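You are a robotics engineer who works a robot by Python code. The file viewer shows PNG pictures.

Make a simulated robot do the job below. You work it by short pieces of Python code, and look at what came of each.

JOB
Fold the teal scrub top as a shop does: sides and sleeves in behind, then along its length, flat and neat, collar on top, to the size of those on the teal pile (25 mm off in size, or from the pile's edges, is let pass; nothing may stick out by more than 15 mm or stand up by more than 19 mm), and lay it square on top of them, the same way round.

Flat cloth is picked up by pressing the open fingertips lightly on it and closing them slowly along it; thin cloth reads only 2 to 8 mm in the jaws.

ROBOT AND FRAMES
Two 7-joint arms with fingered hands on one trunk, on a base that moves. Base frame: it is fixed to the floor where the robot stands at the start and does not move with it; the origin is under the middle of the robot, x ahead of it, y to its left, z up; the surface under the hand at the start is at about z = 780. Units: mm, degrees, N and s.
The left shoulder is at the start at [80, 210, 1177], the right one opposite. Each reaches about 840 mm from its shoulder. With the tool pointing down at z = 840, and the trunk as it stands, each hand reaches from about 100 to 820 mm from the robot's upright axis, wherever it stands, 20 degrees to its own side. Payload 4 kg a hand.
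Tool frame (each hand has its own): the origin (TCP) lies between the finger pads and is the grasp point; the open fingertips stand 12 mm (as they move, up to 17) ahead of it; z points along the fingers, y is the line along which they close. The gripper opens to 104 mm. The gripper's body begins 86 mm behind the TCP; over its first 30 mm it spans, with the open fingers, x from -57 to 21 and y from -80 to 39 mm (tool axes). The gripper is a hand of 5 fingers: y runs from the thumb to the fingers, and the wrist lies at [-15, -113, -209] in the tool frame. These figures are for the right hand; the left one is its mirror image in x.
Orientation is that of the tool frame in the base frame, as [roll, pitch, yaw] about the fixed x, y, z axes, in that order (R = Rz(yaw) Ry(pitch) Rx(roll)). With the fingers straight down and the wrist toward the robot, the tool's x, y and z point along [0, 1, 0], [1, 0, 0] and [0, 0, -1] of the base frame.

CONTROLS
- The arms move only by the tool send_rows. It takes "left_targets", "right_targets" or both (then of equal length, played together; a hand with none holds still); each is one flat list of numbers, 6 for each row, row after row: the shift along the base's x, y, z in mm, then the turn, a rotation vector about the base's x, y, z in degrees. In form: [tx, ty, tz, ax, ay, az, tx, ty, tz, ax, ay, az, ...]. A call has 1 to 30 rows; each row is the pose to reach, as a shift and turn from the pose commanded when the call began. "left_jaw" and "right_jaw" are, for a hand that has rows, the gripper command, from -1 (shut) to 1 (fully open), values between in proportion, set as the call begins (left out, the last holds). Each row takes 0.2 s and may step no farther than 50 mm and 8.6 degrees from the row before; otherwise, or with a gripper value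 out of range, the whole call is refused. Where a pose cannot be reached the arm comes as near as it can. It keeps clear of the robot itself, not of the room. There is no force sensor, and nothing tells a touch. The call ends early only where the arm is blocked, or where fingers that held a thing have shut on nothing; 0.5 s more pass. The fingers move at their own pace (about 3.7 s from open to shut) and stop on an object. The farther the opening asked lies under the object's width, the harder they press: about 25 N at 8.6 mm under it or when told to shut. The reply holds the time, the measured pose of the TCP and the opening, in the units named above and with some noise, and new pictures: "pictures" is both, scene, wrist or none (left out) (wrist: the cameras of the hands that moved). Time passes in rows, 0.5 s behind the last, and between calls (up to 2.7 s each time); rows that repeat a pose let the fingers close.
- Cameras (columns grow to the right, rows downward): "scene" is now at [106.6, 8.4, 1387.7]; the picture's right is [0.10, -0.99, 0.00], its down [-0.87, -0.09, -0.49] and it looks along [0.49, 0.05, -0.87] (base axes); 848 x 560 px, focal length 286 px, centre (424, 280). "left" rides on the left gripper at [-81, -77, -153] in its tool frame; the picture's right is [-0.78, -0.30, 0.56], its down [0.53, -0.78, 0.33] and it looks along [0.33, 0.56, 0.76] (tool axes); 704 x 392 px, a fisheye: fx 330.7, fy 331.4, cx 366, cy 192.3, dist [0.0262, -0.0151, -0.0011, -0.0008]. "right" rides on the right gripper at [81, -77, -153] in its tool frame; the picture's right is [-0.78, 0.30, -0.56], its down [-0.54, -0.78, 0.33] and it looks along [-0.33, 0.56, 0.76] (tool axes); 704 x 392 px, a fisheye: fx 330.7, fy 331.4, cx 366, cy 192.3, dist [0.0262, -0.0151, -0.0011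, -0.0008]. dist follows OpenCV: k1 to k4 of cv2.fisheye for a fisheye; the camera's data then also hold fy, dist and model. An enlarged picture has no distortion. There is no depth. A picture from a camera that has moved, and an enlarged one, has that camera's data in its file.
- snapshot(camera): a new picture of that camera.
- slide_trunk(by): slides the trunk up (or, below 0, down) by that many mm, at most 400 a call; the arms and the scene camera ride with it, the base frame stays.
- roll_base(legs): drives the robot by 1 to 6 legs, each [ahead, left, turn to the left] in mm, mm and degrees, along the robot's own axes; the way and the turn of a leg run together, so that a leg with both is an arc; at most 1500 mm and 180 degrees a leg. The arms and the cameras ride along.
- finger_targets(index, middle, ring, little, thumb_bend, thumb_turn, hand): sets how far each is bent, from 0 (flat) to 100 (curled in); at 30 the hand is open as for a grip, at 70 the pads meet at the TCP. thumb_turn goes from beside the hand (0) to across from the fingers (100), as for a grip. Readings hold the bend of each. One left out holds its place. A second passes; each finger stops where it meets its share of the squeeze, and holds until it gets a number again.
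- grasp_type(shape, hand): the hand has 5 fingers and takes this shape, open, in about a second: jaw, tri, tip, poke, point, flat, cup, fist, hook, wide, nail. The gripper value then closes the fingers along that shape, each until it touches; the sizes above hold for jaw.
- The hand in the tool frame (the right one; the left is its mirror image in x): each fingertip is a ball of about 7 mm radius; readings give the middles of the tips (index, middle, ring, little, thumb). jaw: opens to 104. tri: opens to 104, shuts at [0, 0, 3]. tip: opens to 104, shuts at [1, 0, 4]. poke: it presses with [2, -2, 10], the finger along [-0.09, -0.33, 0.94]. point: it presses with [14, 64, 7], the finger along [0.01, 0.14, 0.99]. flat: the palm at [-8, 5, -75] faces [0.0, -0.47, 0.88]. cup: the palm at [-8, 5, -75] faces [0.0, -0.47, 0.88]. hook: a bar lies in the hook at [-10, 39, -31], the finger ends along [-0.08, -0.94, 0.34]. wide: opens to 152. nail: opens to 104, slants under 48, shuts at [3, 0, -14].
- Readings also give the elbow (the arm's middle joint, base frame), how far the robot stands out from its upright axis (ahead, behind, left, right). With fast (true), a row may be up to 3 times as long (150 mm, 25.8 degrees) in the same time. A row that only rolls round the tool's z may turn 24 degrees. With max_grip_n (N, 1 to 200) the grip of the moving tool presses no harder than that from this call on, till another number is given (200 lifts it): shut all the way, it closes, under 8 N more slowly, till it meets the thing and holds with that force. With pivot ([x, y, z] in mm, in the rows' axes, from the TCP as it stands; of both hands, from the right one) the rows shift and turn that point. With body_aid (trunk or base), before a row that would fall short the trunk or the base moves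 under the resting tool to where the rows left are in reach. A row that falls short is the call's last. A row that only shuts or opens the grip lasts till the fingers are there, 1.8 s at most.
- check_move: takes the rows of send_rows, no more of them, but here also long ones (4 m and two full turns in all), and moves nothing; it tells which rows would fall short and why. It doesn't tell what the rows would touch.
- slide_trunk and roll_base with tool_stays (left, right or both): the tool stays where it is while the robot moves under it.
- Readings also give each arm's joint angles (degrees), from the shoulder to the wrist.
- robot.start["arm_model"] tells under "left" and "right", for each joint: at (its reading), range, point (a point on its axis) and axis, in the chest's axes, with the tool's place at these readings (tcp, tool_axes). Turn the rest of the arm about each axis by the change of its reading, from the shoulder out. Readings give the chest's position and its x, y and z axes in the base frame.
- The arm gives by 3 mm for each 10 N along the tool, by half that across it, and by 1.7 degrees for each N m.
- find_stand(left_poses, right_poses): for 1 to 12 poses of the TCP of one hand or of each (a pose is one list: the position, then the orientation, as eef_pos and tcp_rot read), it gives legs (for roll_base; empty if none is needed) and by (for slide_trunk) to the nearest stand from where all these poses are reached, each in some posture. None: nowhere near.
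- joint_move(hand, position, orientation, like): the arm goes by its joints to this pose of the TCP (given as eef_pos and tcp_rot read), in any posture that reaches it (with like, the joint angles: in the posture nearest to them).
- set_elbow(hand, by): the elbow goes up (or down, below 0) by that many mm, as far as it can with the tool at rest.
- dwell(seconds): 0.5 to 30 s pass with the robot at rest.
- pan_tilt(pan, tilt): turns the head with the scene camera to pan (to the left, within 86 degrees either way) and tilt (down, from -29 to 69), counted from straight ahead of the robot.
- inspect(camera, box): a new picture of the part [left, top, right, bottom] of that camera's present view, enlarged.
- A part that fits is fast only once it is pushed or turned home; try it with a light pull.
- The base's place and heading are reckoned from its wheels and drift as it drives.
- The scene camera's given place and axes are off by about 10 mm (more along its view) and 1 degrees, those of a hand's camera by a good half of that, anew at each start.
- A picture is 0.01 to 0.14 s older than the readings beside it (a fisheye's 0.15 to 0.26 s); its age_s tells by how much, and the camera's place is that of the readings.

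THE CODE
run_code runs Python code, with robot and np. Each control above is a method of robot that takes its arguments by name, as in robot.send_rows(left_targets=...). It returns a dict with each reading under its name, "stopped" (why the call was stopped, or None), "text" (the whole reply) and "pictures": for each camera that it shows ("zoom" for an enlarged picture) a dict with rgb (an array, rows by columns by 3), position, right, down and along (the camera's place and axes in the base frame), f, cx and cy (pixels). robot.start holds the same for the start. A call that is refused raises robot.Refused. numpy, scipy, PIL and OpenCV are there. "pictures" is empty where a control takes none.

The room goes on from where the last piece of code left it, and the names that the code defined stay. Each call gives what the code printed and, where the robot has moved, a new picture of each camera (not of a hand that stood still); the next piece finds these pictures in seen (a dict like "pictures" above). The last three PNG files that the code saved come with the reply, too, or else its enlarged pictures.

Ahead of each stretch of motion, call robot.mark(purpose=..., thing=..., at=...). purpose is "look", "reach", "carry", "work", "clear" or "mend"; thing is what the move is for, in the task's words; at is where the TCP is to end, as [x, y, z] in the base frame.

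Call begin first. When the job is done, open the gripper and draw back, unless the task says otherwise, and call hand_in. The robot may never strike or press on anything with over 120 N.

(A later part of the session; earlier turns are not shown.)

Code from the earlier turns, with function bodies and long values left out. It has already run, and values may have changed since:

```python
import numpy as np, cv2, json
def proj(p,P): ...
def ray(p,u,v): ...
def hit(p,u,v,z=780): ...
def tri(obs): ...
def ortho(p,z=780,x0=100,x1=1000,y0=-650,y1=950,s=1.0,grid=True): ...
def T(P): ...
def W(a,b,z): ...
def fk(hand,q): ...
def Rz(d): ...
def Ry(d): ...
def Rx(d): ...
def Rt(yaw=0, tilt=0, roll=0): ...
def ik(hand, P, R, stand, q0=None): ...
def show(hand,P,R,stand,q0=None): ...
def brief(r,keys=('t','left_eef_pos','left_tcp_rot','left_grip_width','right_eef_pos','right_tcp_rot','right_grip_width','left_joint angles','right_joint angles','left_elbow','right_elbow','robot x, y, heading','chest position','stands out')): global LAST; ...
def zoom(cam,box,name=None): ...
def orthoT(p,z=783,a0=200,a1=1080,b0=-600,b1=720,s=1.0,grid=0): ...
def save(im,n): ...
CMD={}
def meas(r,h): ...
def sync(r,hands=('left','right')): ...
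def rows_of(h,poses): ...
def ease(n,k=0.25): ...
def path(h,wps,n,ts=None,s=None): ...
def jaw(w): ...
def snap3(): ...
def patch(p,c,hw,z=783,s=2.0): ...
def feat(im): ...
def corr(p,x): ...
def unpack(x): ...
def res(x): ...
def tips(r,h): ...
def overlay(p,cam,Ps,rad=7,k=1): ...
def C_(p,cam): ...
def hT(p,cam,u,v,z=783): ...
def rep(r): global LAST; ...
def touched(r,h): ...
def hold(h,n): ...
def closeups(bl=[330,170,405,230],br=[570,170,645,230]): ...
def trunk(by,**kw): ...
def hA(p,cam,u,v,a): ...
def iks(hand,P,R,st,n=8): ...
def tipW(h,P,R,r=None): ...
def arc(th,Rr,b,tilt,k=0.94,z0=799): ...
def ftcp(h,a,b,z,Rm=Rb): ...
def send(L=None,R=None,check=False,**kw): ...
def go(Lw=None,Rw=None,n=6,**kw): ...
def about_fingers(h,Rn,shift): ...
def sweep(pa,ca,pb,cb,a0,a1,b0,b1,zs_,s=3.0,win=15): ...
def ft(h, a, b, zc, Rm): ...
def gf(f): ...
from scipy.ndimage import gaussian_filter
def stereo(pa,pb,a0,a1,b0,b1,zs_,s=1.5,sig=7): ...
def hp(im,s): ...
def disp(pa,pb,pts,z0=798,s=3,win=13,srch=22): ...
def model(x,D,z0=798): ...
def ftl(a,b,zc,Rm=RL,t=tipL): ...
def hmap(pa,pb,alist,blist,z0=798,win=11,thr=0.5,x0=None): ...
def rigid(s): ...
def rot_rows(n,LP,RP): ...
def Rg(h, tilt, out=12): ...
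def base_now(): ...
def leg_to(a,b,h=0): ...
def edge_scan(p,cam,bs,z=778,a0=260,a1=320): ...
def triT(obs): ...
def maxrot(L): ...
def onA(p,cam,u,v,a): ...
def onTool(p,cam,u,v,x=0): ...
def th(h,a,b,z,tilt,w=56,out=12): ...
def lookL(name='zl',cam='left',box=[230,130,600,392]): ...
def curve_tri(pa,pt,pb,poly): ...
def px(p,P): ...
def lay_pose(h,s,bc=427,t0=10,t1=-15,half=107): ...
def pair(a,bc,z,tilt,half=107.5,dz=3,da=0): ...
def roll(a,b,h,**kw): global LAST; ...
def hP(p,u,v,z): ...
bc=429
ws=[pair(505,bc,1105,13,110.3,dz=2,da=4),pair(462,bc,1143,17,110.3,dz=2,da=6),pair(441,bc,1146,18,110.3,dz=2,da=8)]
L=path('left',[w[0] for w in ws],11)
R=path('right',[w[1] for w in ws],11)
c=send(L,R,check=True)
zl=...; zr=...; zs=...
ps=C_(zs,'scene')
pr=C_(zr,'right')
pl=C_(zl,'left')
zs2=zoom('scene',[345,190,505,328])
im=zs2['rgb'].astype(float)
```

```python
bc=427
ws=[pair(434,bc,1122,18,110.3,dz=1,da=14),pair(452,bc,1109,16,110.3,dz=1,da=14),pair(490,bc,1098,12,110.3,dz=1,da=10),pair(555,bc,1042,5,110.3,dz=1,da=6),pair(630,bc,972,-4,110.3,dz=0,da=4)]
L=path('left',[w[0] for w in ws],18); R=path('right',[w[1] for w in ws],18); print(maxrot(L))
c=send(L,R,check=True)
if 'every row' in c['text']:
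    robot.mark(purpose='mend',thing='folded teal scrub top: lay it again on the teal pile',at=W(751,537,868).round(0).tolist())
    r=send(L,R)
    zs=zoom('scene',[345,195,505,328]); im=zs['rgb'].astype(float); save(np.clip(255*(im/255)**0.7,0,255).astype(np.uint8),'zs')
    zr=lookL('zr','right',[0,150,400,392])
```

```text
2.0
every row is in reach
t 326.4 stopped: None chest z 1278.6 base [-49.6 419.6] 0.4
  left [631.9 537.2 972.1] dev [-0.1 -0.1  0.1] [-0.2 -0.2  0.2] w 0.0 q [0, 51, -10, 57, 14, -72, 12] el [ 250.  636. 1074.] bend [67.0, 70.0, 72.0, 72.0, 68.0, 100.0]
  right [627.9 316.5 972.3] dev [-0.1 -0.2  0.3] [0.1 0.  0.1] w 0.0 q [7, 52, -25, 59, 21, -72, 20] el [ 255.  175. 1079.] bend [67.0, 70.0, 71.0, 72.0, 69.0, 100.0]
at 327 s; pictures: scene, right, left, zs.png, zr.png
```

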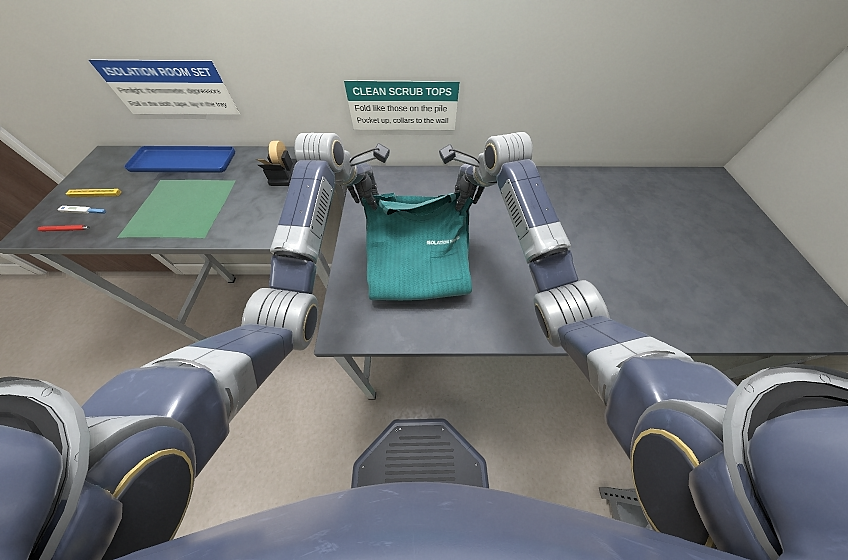

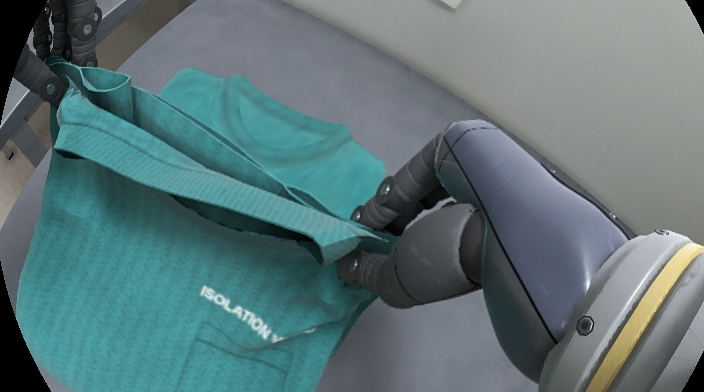

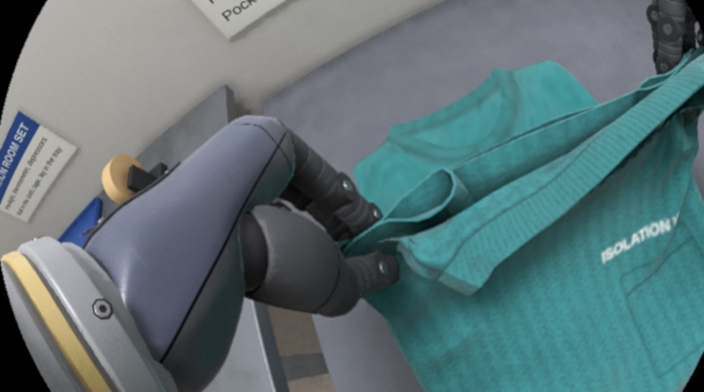

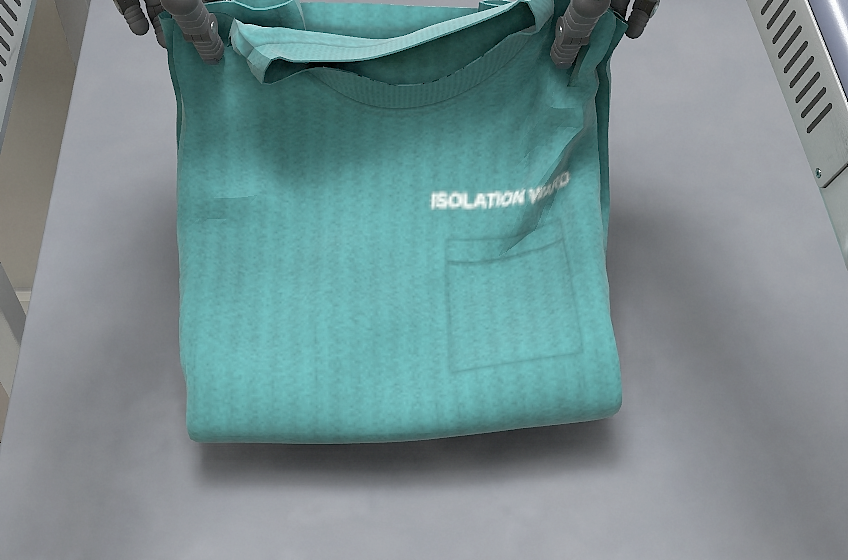

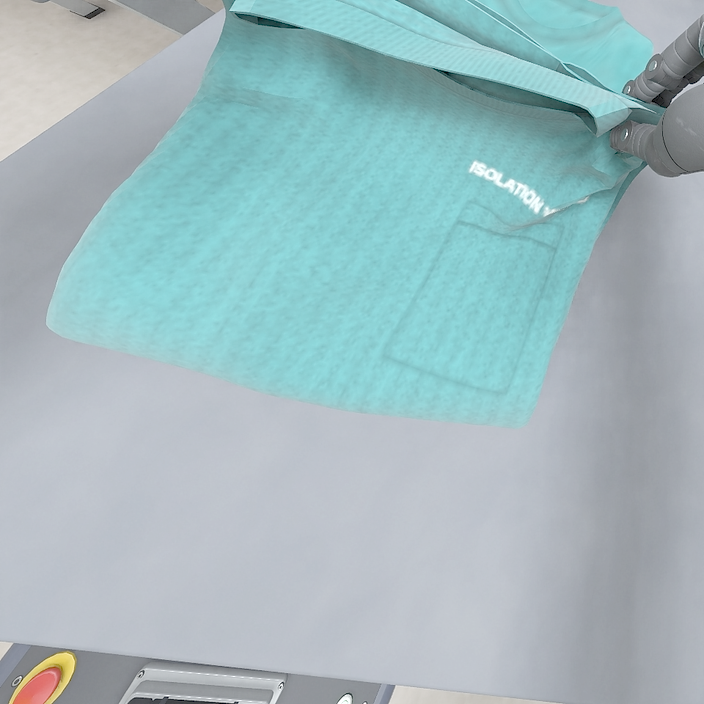

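```python
r=roll(135,405,0.5,tool_stays='both')
ze=zoom('scene',[400,400,520,480]); edge_scan(ze,'scene',[250,320,390],a0=255,a1=330)
ws=[pair(685,bc,920,-14,110.3,dz=0,da=4),pair(722,bc,886,-22,110.3,dz=0,da=4),pair(738,bc,872,-26,110.3,dz=0,da=4)]
L=path('left',[w[0] for w in ws],12); R=path('right',[w[1] for w in ws],12); print(maxrot(L))
c=send(L,R,check=True)
if 'every row' in c['text']:
    r=send(L,R)
    zs=zoom('scene',[320,215,520,390]); im=zs['rgb'].astype(float); save(np.clip(255*(im/255)**0.8,0,255).astype(np.uint8),'zs')
    save(orthoT(C_(zs,'scene'),848,410,850,240,620,2,50),'o')
```

```text
[184.4, -15.9, 0.1]
t 331.6 stopped: None chest z 1277.9 base [143.9 405. ] 0.7
  left [634.6 537.1 972.1] dev [ 2.6 -0.2  0.1] [-0.2  0.3 -0.1] w 0.0 q [5, 21, -11, 106, 10, -92, 14] el [304. 627. 991.] bend [67.0, 70.0, 72.0, 72.0, 68.0, 100.0]
  right [630.6 316.6 972.5] dev [ 2.6 -0.1  0.5] [0.1 0.  0.2] w 0.0 q [15, 22, -31, 106, 10, -90, 26] el [315. 161. 994.] bend [67.0, 70.0, 71.0, 72.0, 69.0, 100.0]
250 dark step at a=289.1 (-9.8) light step at a=287.4 (3.6)
320 dark step at a=289.4 (-9.2) light step at a=272.1 (0.5)
390 dark step at a=289.6 (-12.3) light step at a=258.4 (4.0)
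2.4
every row is in reach
t 334.6 stopped: None chest z 1277.9 base [143.9 405. ] 0.8
  left [739.5 536.9 871.9] dev [-0.5 -0.4 -0.1] [-0.1 -0.4 -0. ] w 0.0 q [1, 48, -9, 47, 15, -82, 11] el [ 425.  624. 1061.] bend [67.0, 70.0, 72.0, 72.0, 68.0, 100.0]
  right [735.8 316.6 872.2] dev [-0.2 -0.1  0.2] [-0.1 -0.4  0.1] w 0.0 q [4, 48, -25, 49, 25, -80, 21] el [ 431.  174. 1064.] bend [67.0, 70.0, 71.0, 72.0, 69.0, 100.0]
at 335 s; pictures: scene, right, left, zs.png, o.png
```

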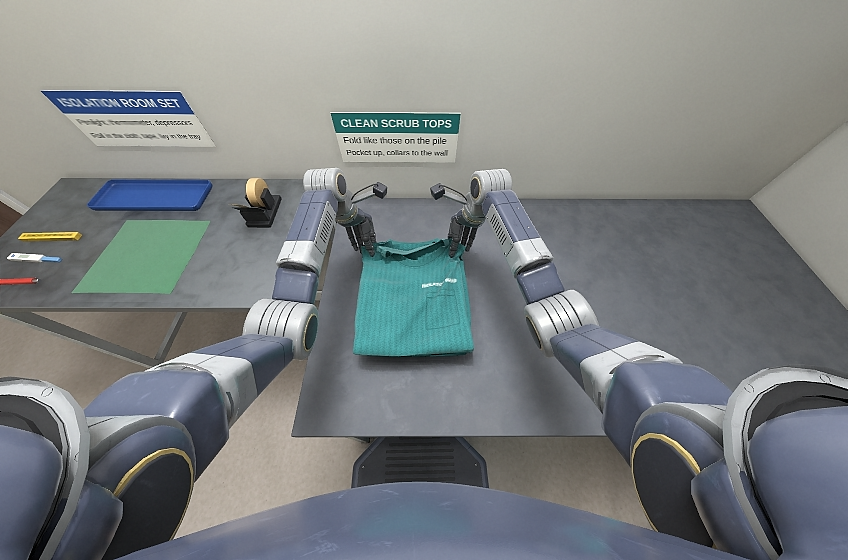

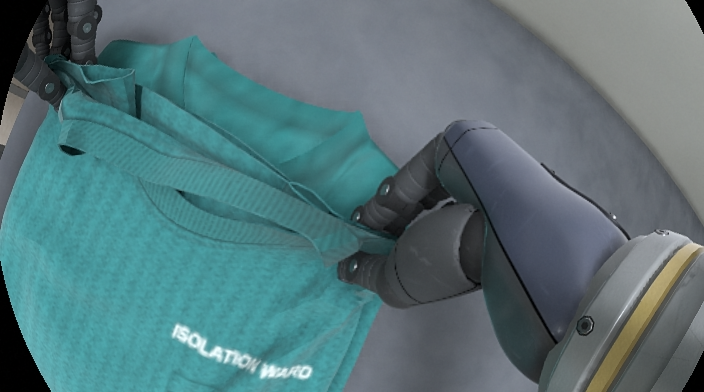

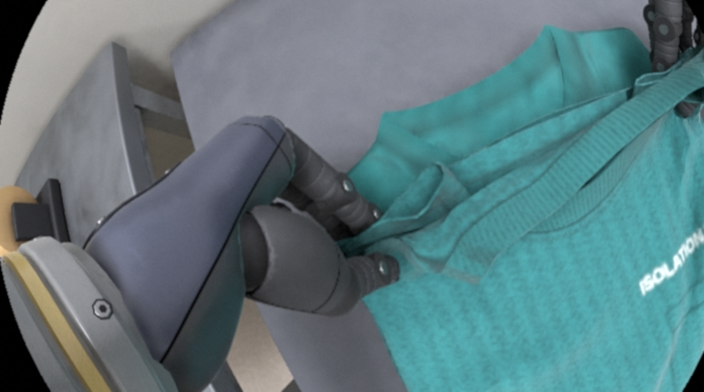

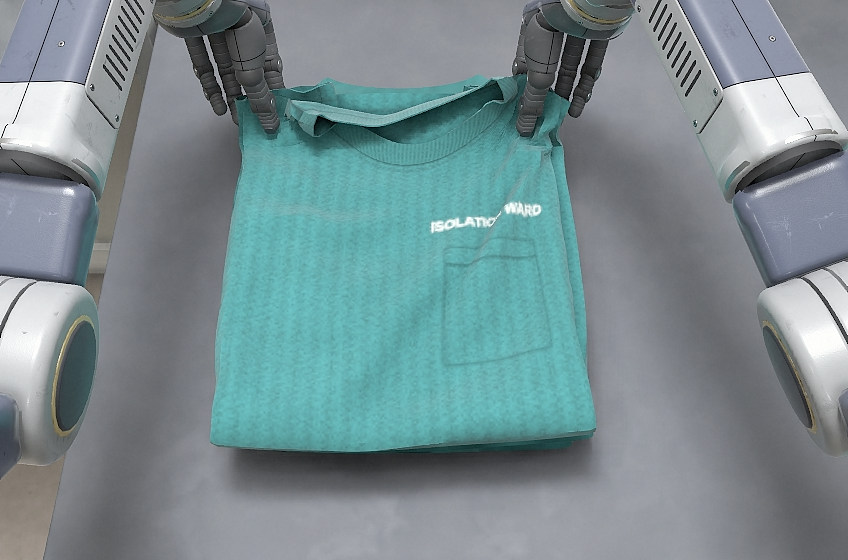

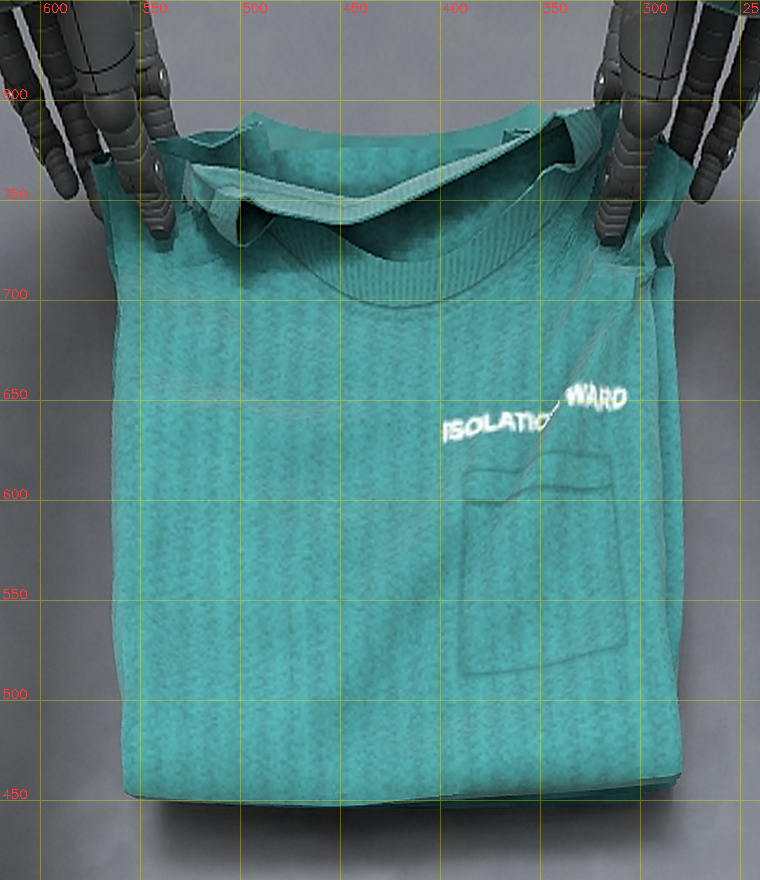

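```python
w=pair(749,bc+1,869,-28,110.3,dz=0,da=10)
r=go([w[0]],[w[1]],n=5)
zs=zoom('scene',[320,215,520,390]); im=zs['rgb'].astype(float); save(np.clip(255*(im/255)**0.8,0,255).astype(np.uint8),'zs')
save(orthoT(C_(zs,'scene'),848,410,850,240,620,2,50),'o')
zr=lookL('zr','right',[0,200,420,392])
hmap(C_(zs,'scene'),C_(zr,'right'),range(720,470,-20),range(550,280,-20),z0=865)
```

```text
t 336.3 stopped: None chest z 1277.9 base [143.9 405. ] 0.8
  left [753.9 537.6 869.3] dev [-0.1 -0.7  0.3] [-0.1 -0.3 -0.1] w 0.0 q [0, 53, -8, 37, 16, -79, 10] el [ 445.  621. 1082.] bend [67.0, 70.0, 72.0, 72.0, 68.0, 100.0]
  right [743.5 318.  869.3] dev [-0.5  0.3  0.3] [-0.2 -0.2  0.1] w 0.0 q [2, 52, -25, 42, 26, -79, 20] el [ 445.  179. 1078.] bend [67.0, 70.0, 71.0, 72.0, 69.0, 100.0]
offset [ 4.6 -0.5 -0.1] 167 cams [ 245.  403. 1494.] [ 749.  364. 1055.]
       550  530  510  490  470  450  430  410  390  370  350  330  310  290
 720     .    .    .    .    .    .    .    .    .    .    .    .    .    .
 700     .    .    .    .  859  858    .    .    .  861  860  867    .    .
 680     .    .  866    .  859  859  858  857  856  858  865    .    .  856
 660     .  868  866  864  861  860  860  859  858  860  861    .  863    .
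 640     .    .  873    .    .    .  860  859  859  860    .    .  864    .
 620     .  871  871    .  866  861  860  859  860  860  873    .  863  855
 600     .    .  872  872  868    .  860  860  867    .  872    .  863  856
 580     .  868  868  872  872  869  867  869  865  870  868  862  864  852
 560     .    .  867  871  872  871  870  865  862  868  861  861  873  853
 540     .    .  866    .    .  871    .  861  865    .  860  862  870  857
 520     .    .    .  867  869  870    .  860  859  860    .    .  871  859
 500     .    .    .    .  870    .  860  859  859    .  868  874  875  875
 480     .    .    .    .    .    .  865  859  865    .    .    .  863  864
at 337 s; pictures: scene, right, left, zs.png, o.png, zr.png
```

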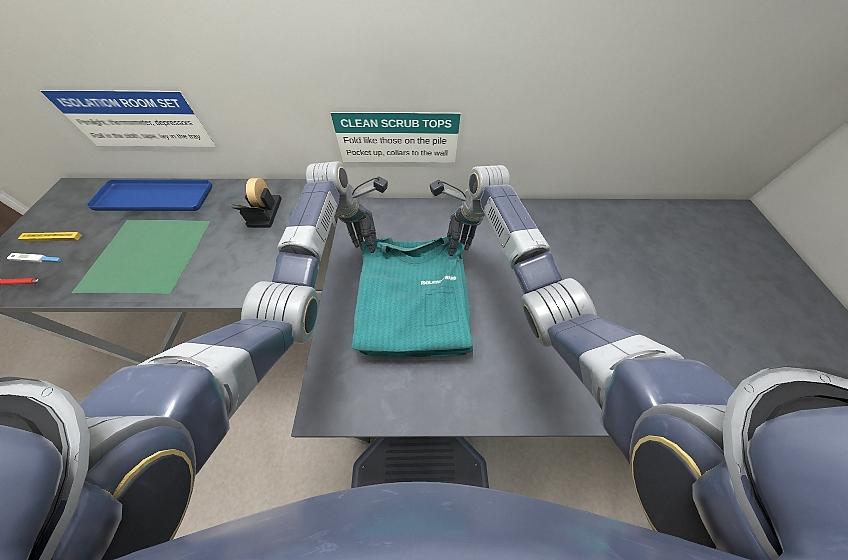

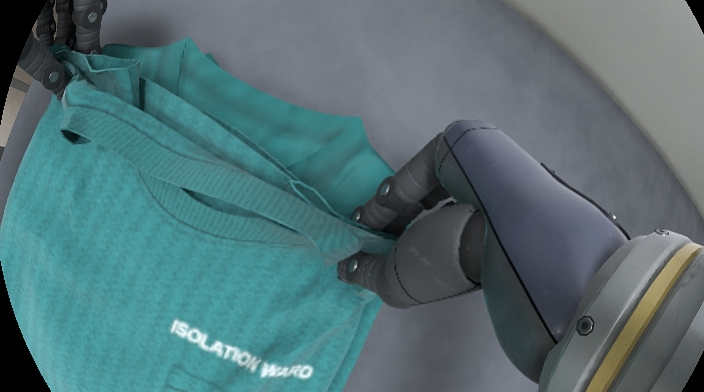

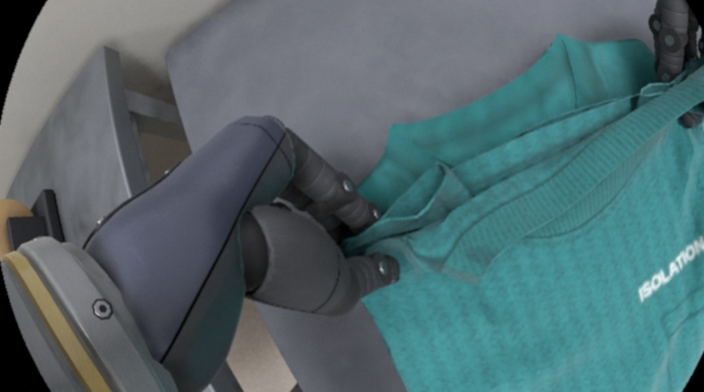

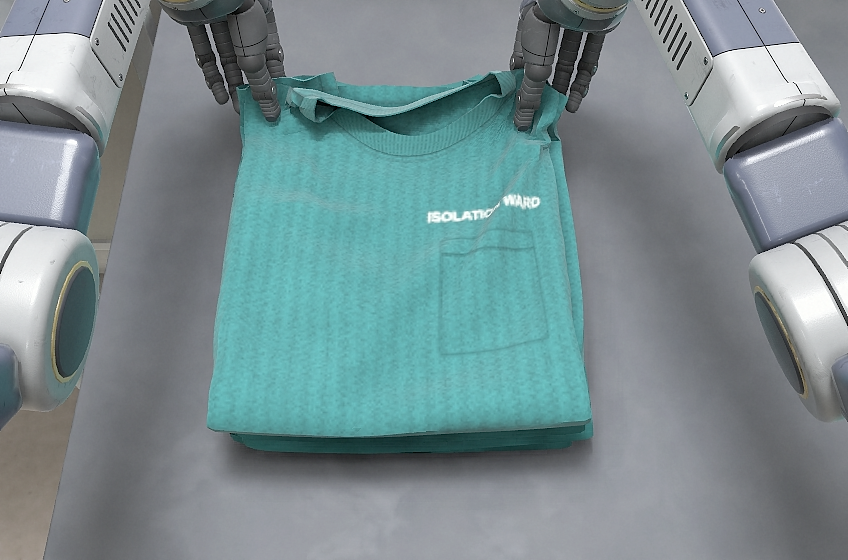

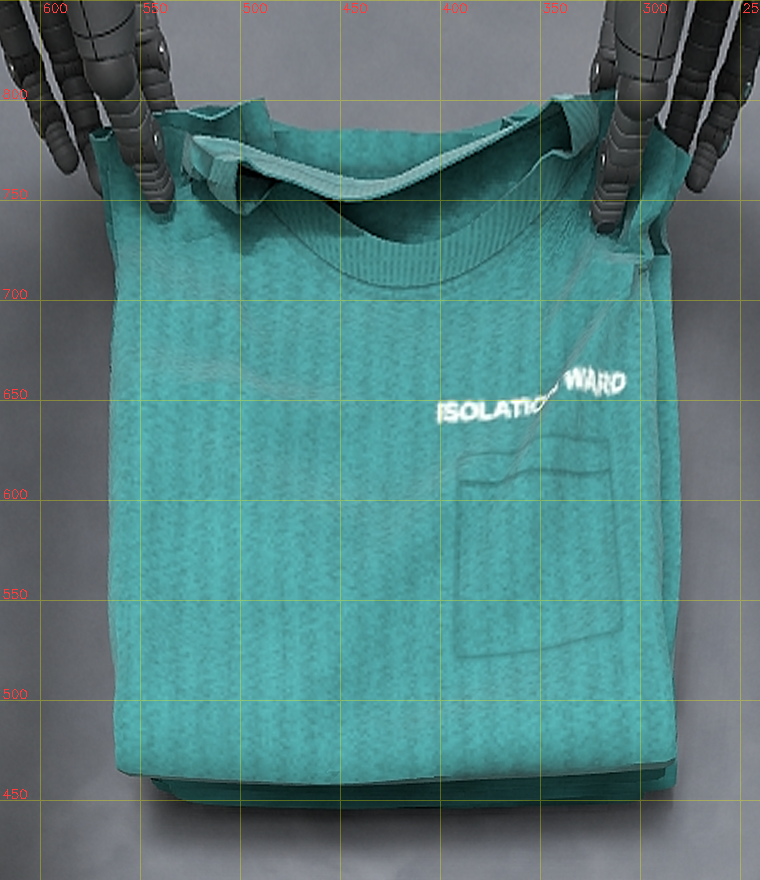

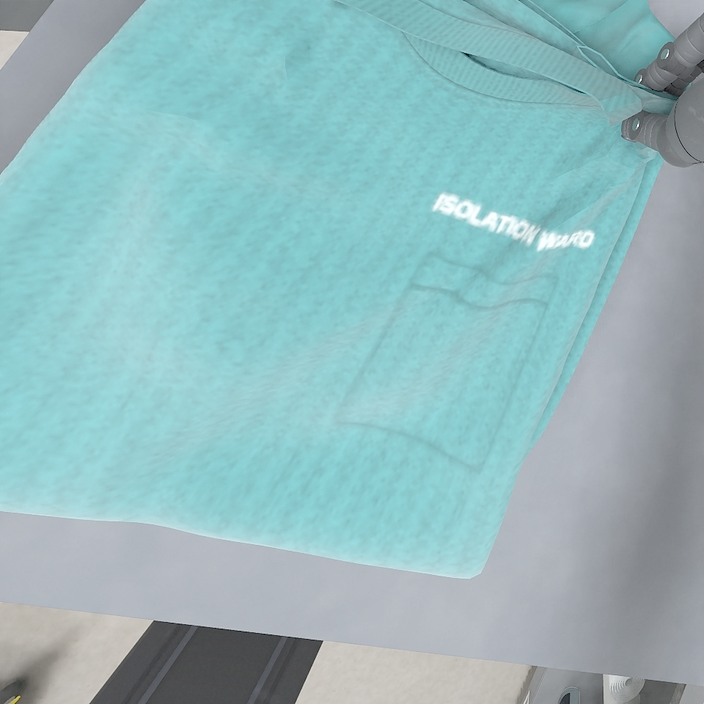

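```python
robot.mark(purpose='clear',thing='folded teal scrub top: let go of its shoulders',at=W(815,538,875).round(0).tolist())
L=[(CMD['left'][0]+[0,0,3*s],CMD['left'][1]) for s in (0.3,0.7,1,1,1,1,1,1)]
R=[(CMD['right'][0]+[0,0,3*s],CMD['right'][1]) for s in (0.3,0.7,1,1,1,1,1,1)]
r=send(L,R,left_jaw=jaw(46),right_jaw=jaw(46))
zf=zoom('scene',[345,215,485,308],'zf')
zr2=lookL('zr','right',[130,70,460,340])
zl2=lookL('zl','left',[300,100,560,350])
```

```text
t 339.1 stopped: None chest z 1277.9 base [143.9 405. ] 0.8
  left [754.1 537.9 871.8] dev [ 0.1 -0.4 -0.2] [-0.1 -0.3 -0. ] w 47.2 q [0, 53, -8, 38, 16, -80, 10] el [ 445.  621. 1082.] bend [52.0, 52.0, 53.0, 52.0, 50.0, 100.0]
  right [743.8 317.8 871.9] dev [-0.2  0.1 -0.1] [-0.2 -0.1  0.1] w 46.8 q [3, 52, -25, 43, 26, -80, 20] el [ 446.  179. 1078.] bend [52.0, 52.0, 52.0, 52.0, 52.0, 100.0]
at 339 s; pictures: scene, right, left, zf.png, zr.png, zl.png
```

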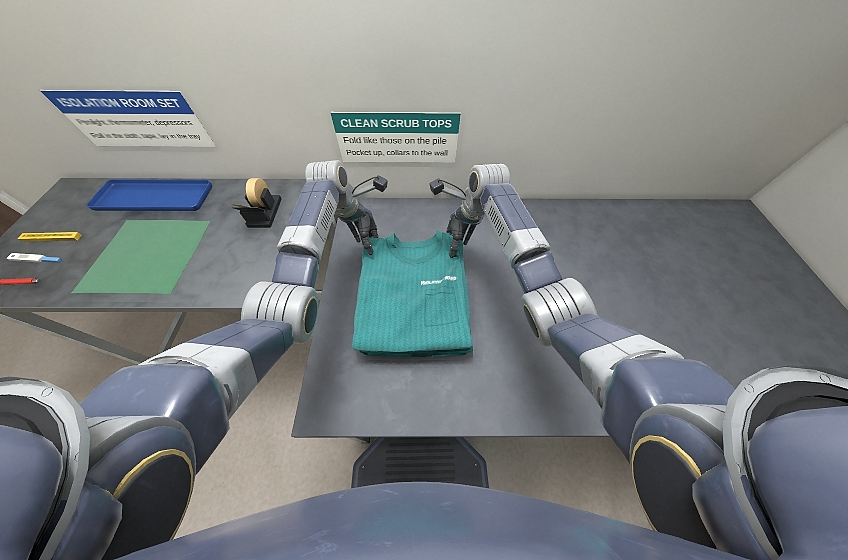

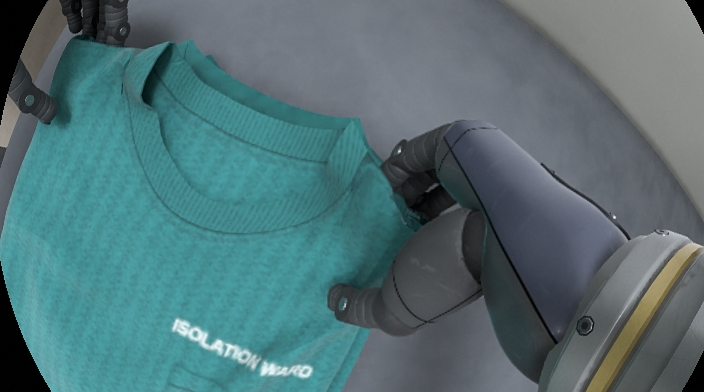

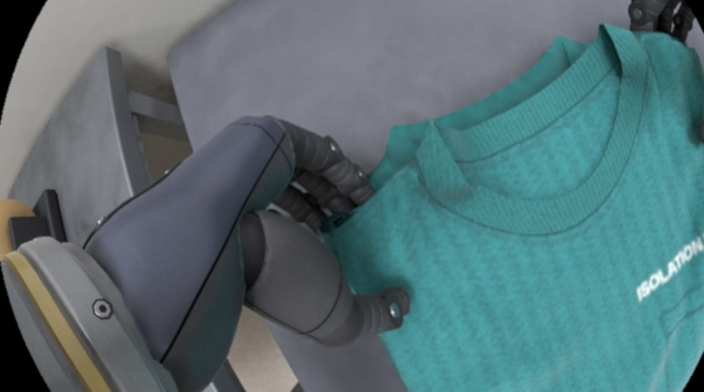

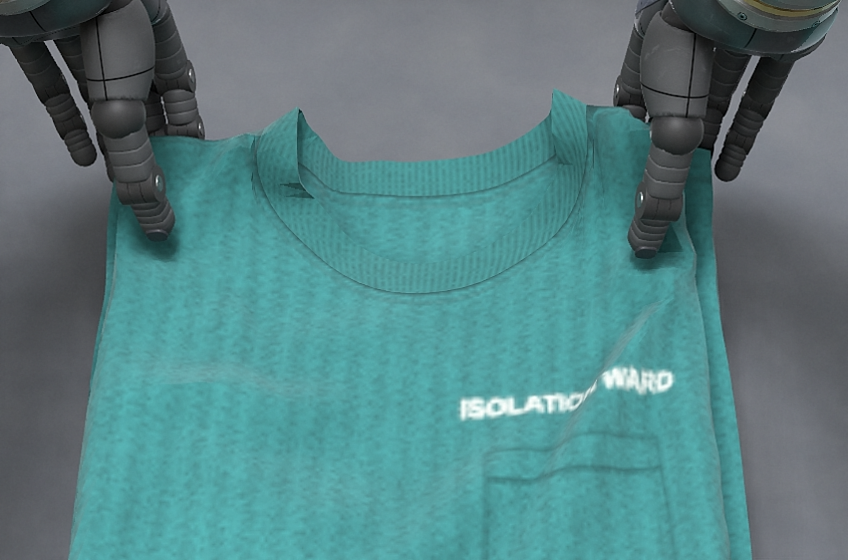

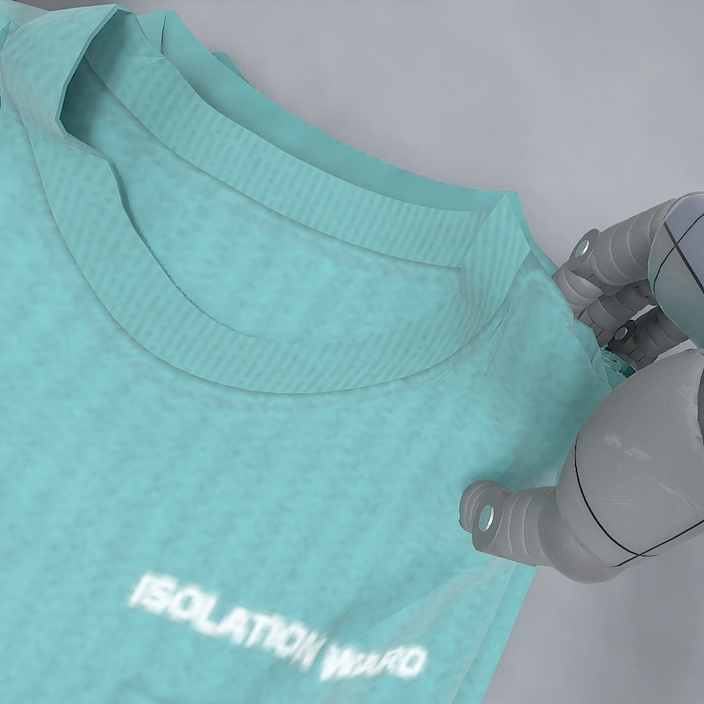

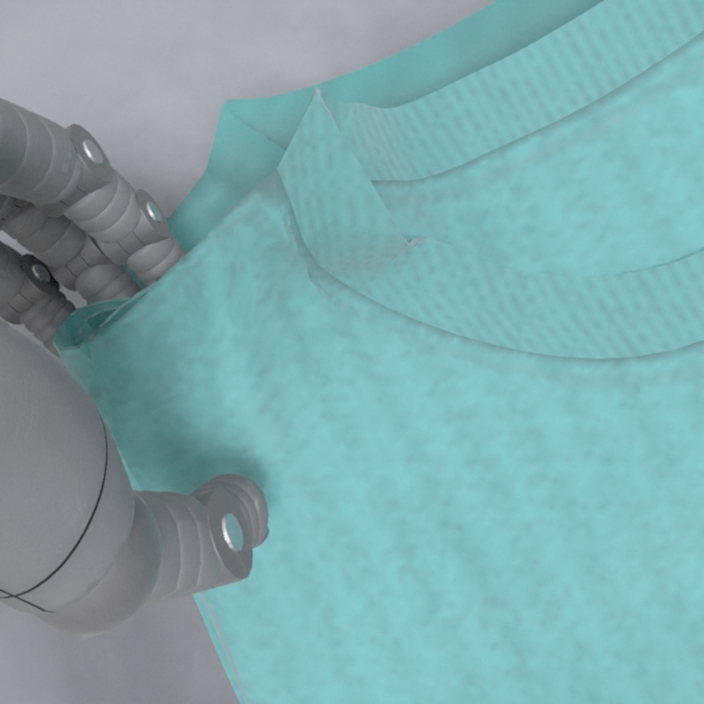

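```python
ws=[pair(765,bc+1,872,-24,111,dz=0,da=8),pair(783,bc+1,875,-18,112,dz=0,da=4),pair(785,bc+1,900,-14,116,dz=0,da=2),pair(765,bc+1,960,-14,128,dz=0,da=0)]
L=path('left',[w[0] for w in ws],11,ts=[0,.2,.42,.62,1]); R=path('right',[w[1] for w in ws],11,ts=[0,.2,.42,.62,1]); print(maxrot(L))
c=send(L,R,check=True)
if 'every row' in c['text']:
    r=send(L,R)
    zs=zoom('scene',[320,205,520,380]); im=zs['rgb'].astype(float); save(np.clip(255*(im/255)**0.8,0,255).astype(np.uint8),'zs')
    save(orthoT(C_(zs,'scene'),855,410,850,240,620,2,50),'o')
    zr=lookL('zr','right',[0,100,420,392])
    zl=zoom('left',[300,100,704,392])
    hmap(C_(zs,'scene'),C_(zr,'right'),range(800,460,-20),range(550,280,-20),z0=865)
```

```text
3.0
every row is in reach
t 341.7 stopped: None chest z 1277.7 base [143.9 405. ] 0.8
  left [765.2 556.1 960. ] dev [0.2 0.1 0. ] [ 0.1 -0.2  0.2] w 47.2 q [3, 48, -8, 63, 14, -86, 10] el [ 425.  633. 1062.] bend [52.0, 52.0, 53.0, 52.0, 50.0, 100.0]
  right [765.  299.8 959.8] dev [ 0.  -0.2 -0.2] [-0.  -0.1  0.1] w 46.8 q [9, 50, -26, 64, 23, -84, 22] el [ 435.  156. 1070.] bend [52.0, 52.0, 52.0, 52.0, 52.0, 100.0]
offset [ 4.2 -1.  -0.1] 228 cams [ 245.  403. 1494.] [ 725.  346. 1142.]
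       550  530  510  490  470  450  430  410  390  370  350  330  310  290
 800     .    .    .  869    .    .    .    .    .    .    .    .    .    .
 780   871    .    .    .  872  853    .  855    .    .  852  863  876    .
 760   873  865  864    .    .  853  853  853  853  858  859  864  874    .
 740   871  866  863  863    .  853  853  853  853  861  862  864  878    .
 720   873  866  863  863  861  857  852  853  858  860  862  865  872    .
 700     .  869  865  862  860  858  857  857  857  861  861  868  871    .
 680   873  869  867  862  861  861  859  858  858  860  862  878  879  865
 660     .  869  868  865  863  862  861  861  859  861  862  874  866  866
 640     .  878  875  874  866  862  861  861  861  863  863  872  866  857
 620     .  873  872  871  867  862  861  861  862  883  874    .  864  857
 600   871  870  874  874  871  862  862  862  869    .    .    .  864  871
 580     .    .  870  873  874  871    .  870    .  871  872  863  870  853
 560     .    .  869  872  874  873  872  869  864  870  864  862  874  848
 540     .    .  868  870  872  873    .  862  867  867  862  863  875  860
 520     .    .    .  869  871  872    .  861  861  861  863    .  872  883
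 500     .    .    .    .  872  870  861  861  861  862  870  876  877  877
 480     .    .    .    .    .  866  867  868  871  873    .    .    .    .
at 342 s; pictures: scene, right, left, zs.png, o.png, zr.png
```

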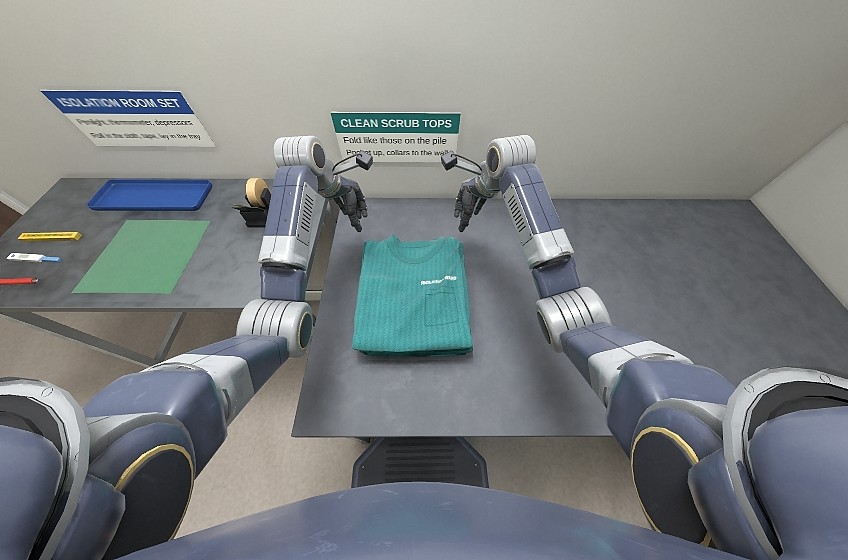

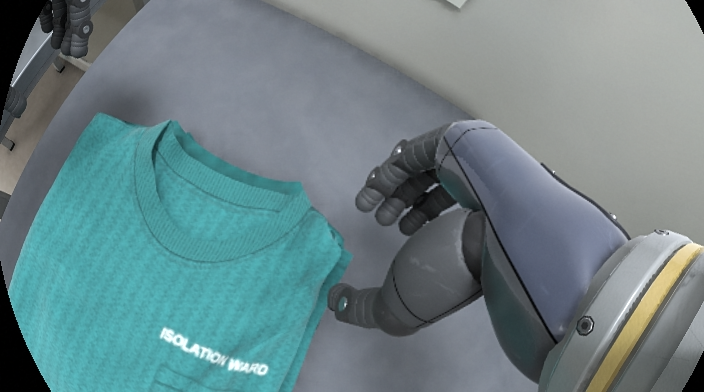

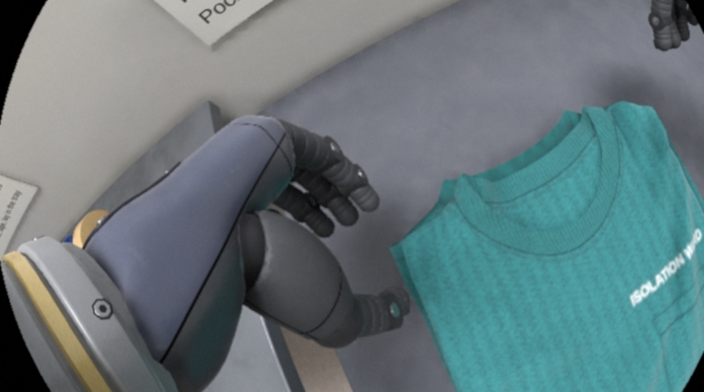

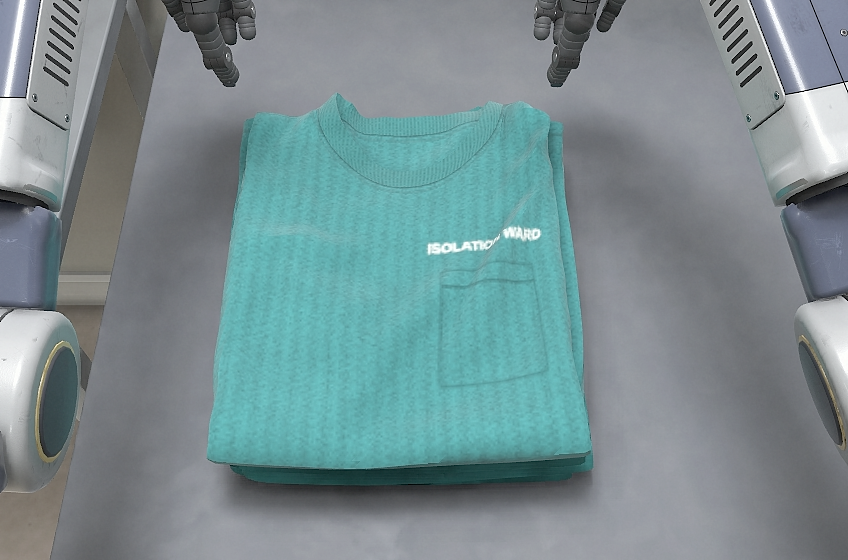

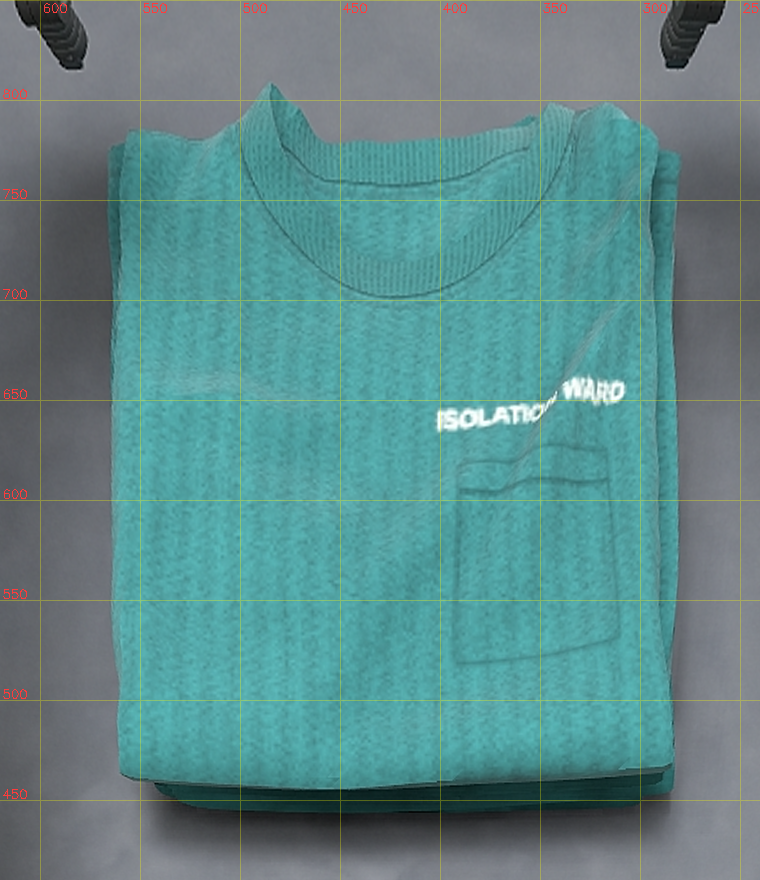

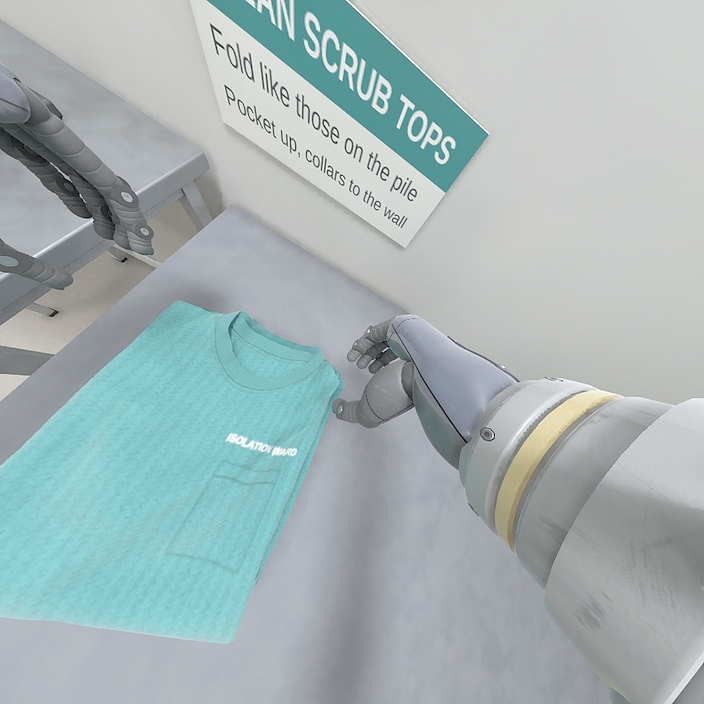

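```python
def dense(pa,pb,a0,a1,b0,b1,off,zz,s=2.0,sig=5,z0=865):
    # pb is shifted by the fitted offset before matching
    sc=[]
    for z_ in zz:
        ia=orthoT(pa,z_,a0,a1,b0,b1,s); ib=orthoT(pb,z_,a0+off[0],a1+off[0],b0+off[1],b1+off[1],s)
        h_=min(ia.shape[0],ib.shape[0]); w_=min(ia.shape[1],ib.shape[1]); ia=ia[:h_,:w_]; ib=ib[:h_,:w_]
        v=(ia[...,1]>5)&(ib[...,1]>5)
        fa=np.clip(hp(ia,s*0.8),-6,6); fb=np.clip(hp(ib,s*0.8),-6,6)
        n=gaussian_filter(fa*fb,sig*s)/np.sqrt(gaussian_filter(fa*fa,sig*s)*gaussian_filter(fb*fb,sig*s)+1e-6)
        sc.append(np.where(v,n,-1))
    return np.array(sc)
def show_h(sc,zz,a0,a1,b0,b1,s,name,lo=850,hi=890,thr=0.35):
    H=np.array(zz)[sc.argmax(0)]; C=sc.max(0)
    im=cv2.applyColorMap(np.clip((H-lo)/(hi-lo)*255,0,255).astype(np.uint8),cv2.COLORMAP_JET)[...,::-1].copy(); im[C<thr]=40
    for x in range(int(np.ceil(a0/50))*50,int(a1)+1,50):
        r_=int((a1-x)*s); cv2.line(im,(0,r_),(im.shape[1],r_),(255,255,255),1); cv2.putText(im,str(x),(2,r_-2),0,0.42,(255,255,255),1)
    for y in range(int(np.ceil(b0/50))*50,int(b1)+1,50):
        c_=int((b1-y)*s); cv2.line(im,(c_,0),(c_,im.shape[0]),(255,255,255),1); cv2.putText(im,str(y),(c_+2,12),0,0.42,(255,255,255),1)
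    bar=cv2.applyColorMap(np.repeat(np.linspace(255,0,im.shape[0])[:,None],50,1).astype(np.uint8),cv2.COLORMAP_JET)[...,::-1].copy()
    for z_ in range(lo,hi+1,5): cv2.putText(bar,str(z_),(4,int(np.clip((hi-z_)/(hi-lo)*im.shape[0],12,im.shape[0]-2))),0,0.45,(0,0,0),1)
    save(np.hstack([im,bar]),name); return H,C
def measure_top(name='h',off=(4.2,-1.0)):
    zs1=zoom('scene',[345,228,485,300]); zs2=zoom('scene',[340,280,490,365])
    zr1=zoom('right',[40,100,360,340]); zr2=zoom('right',[0,260,330,392])
    zz=np.arange(835,900,1.0); box=(440,830,260,590)
    scs=[dense(C_(p,'scene'),C_(q,'right'),*box,off,zz) for p in (zs1,zs2) for q in (zr1,zr2)]
    sc=np.max(scs,0); H,C=show_h(sc,zz,*box,2.0,name)
    return H,C,(zs1,zs2,zr1,zr2)
H,C,ZZ=measure_top()
m=C>0.45; print(np.percentile(H[m],[5,25,50,75,90,97,99]))
save(ZZ[0]['rgb'],'zs1'); save(ZZ[2]['rgb'],'zr1')
```

```text
[848. 861. 865. 871. 874. 877. 891.]
at 342 s; pictures: h.png, zs1.png, zr1.png
```

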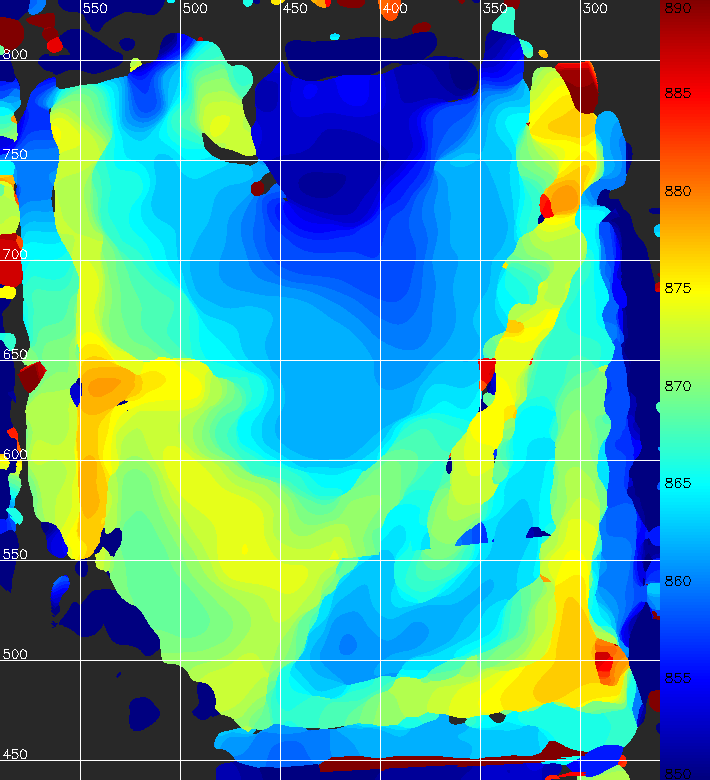

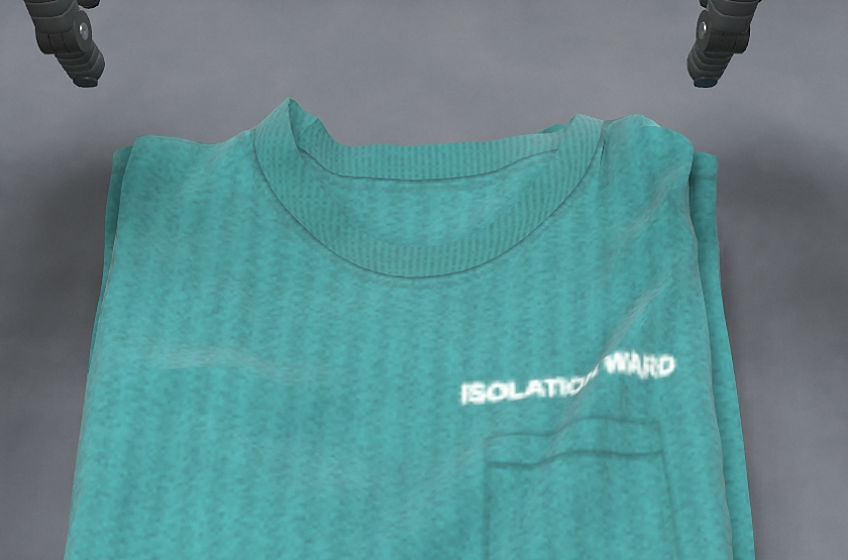

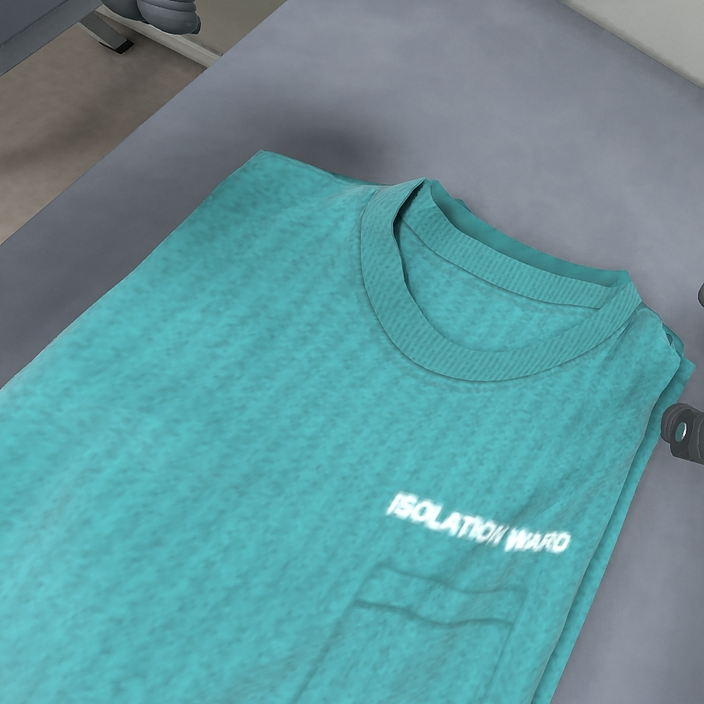

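```python
robot.mark(purpose='work',thing='folded teal scrub top: pat it flat',at=W(700,522,830).round(0).tolist())
r=robot.grasp_type(shape='flat',hand='left'); r=robot.grasp_type(shape='flat',hand='right'); rep(r)
print(r['left_fingertips']); print(r['right_fingertips'])
Rf=Rt(0,28)
for t in r['right_fingertips']+[[-8,5,-75],[81,-77,-153],[-15,-113,-209]]: print(t,(Rf@np.array(t)).round(1))
zl=zoom('left',[520,0,704,150],'zl'); zr=zoom('right',[0,0,200,170],'zr')
```

```text
t 343.5 stopped: None chest z 1277.7 base [143.9 405. ] 0.8
  left [765.4 556.  959.8] dev [ 0.4  0.  -0.2] [ 0.1 -0.2  0.2] w 95.9 q [3, 48, -8, 63, 14, -86, 10] el [ 425.  633. 1062.] bend [1.0, 0.0, 0.0, 2.0, 70.0, 0.0]
  right [765.3 300.  959.5] dev [ 0.3 -0.  -0.5] [-0.1  0.   0.2] w 95.9 q [9, 50, -26, 63, 23, -83, 22] el [ 435.  156. 1070.] bend [4.0, 5.0, 6.0, 5.0, 33.0, 18.0]
[[-10.0, 95.5, -23.9], [11.4, 105.8, -18.8], [33.5, 96.7, -24.0], [54.2, 73.5, -33.4], [-38.1, 57.2, -46.8]]
[[10.9, 92.2, -18.6], [-11.9, 98.9, -11.5], [-31.5, 90.2, -17.0], [-54.3, 73.2, -32.0], [44.2, 54.3, -45.8]]
[10.9, 92.2, -18.6] [72.7 10.9 59.7]
[-11.9, 98.9, -11.5] [ 81.9 -11.9  56.6]
[-31.5, 90.2, -17.0] [ 71.7 -31.5  57.4]
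[-54.3, 73.2, -32.0] [ 49.6 -54.3  62.6]
[44.2, 54.3, -45.8] [26.4 44.2 65.9]
[-8, 5, -75] [-30.8  -8.   68.6]
[81, -77, -153] [-139.8   81.    98.9]
[-15, -113, -209] [-197.9  -15.   131.5]
at 343 s; pictures: scene, right, left, zl.png, zr.png
```

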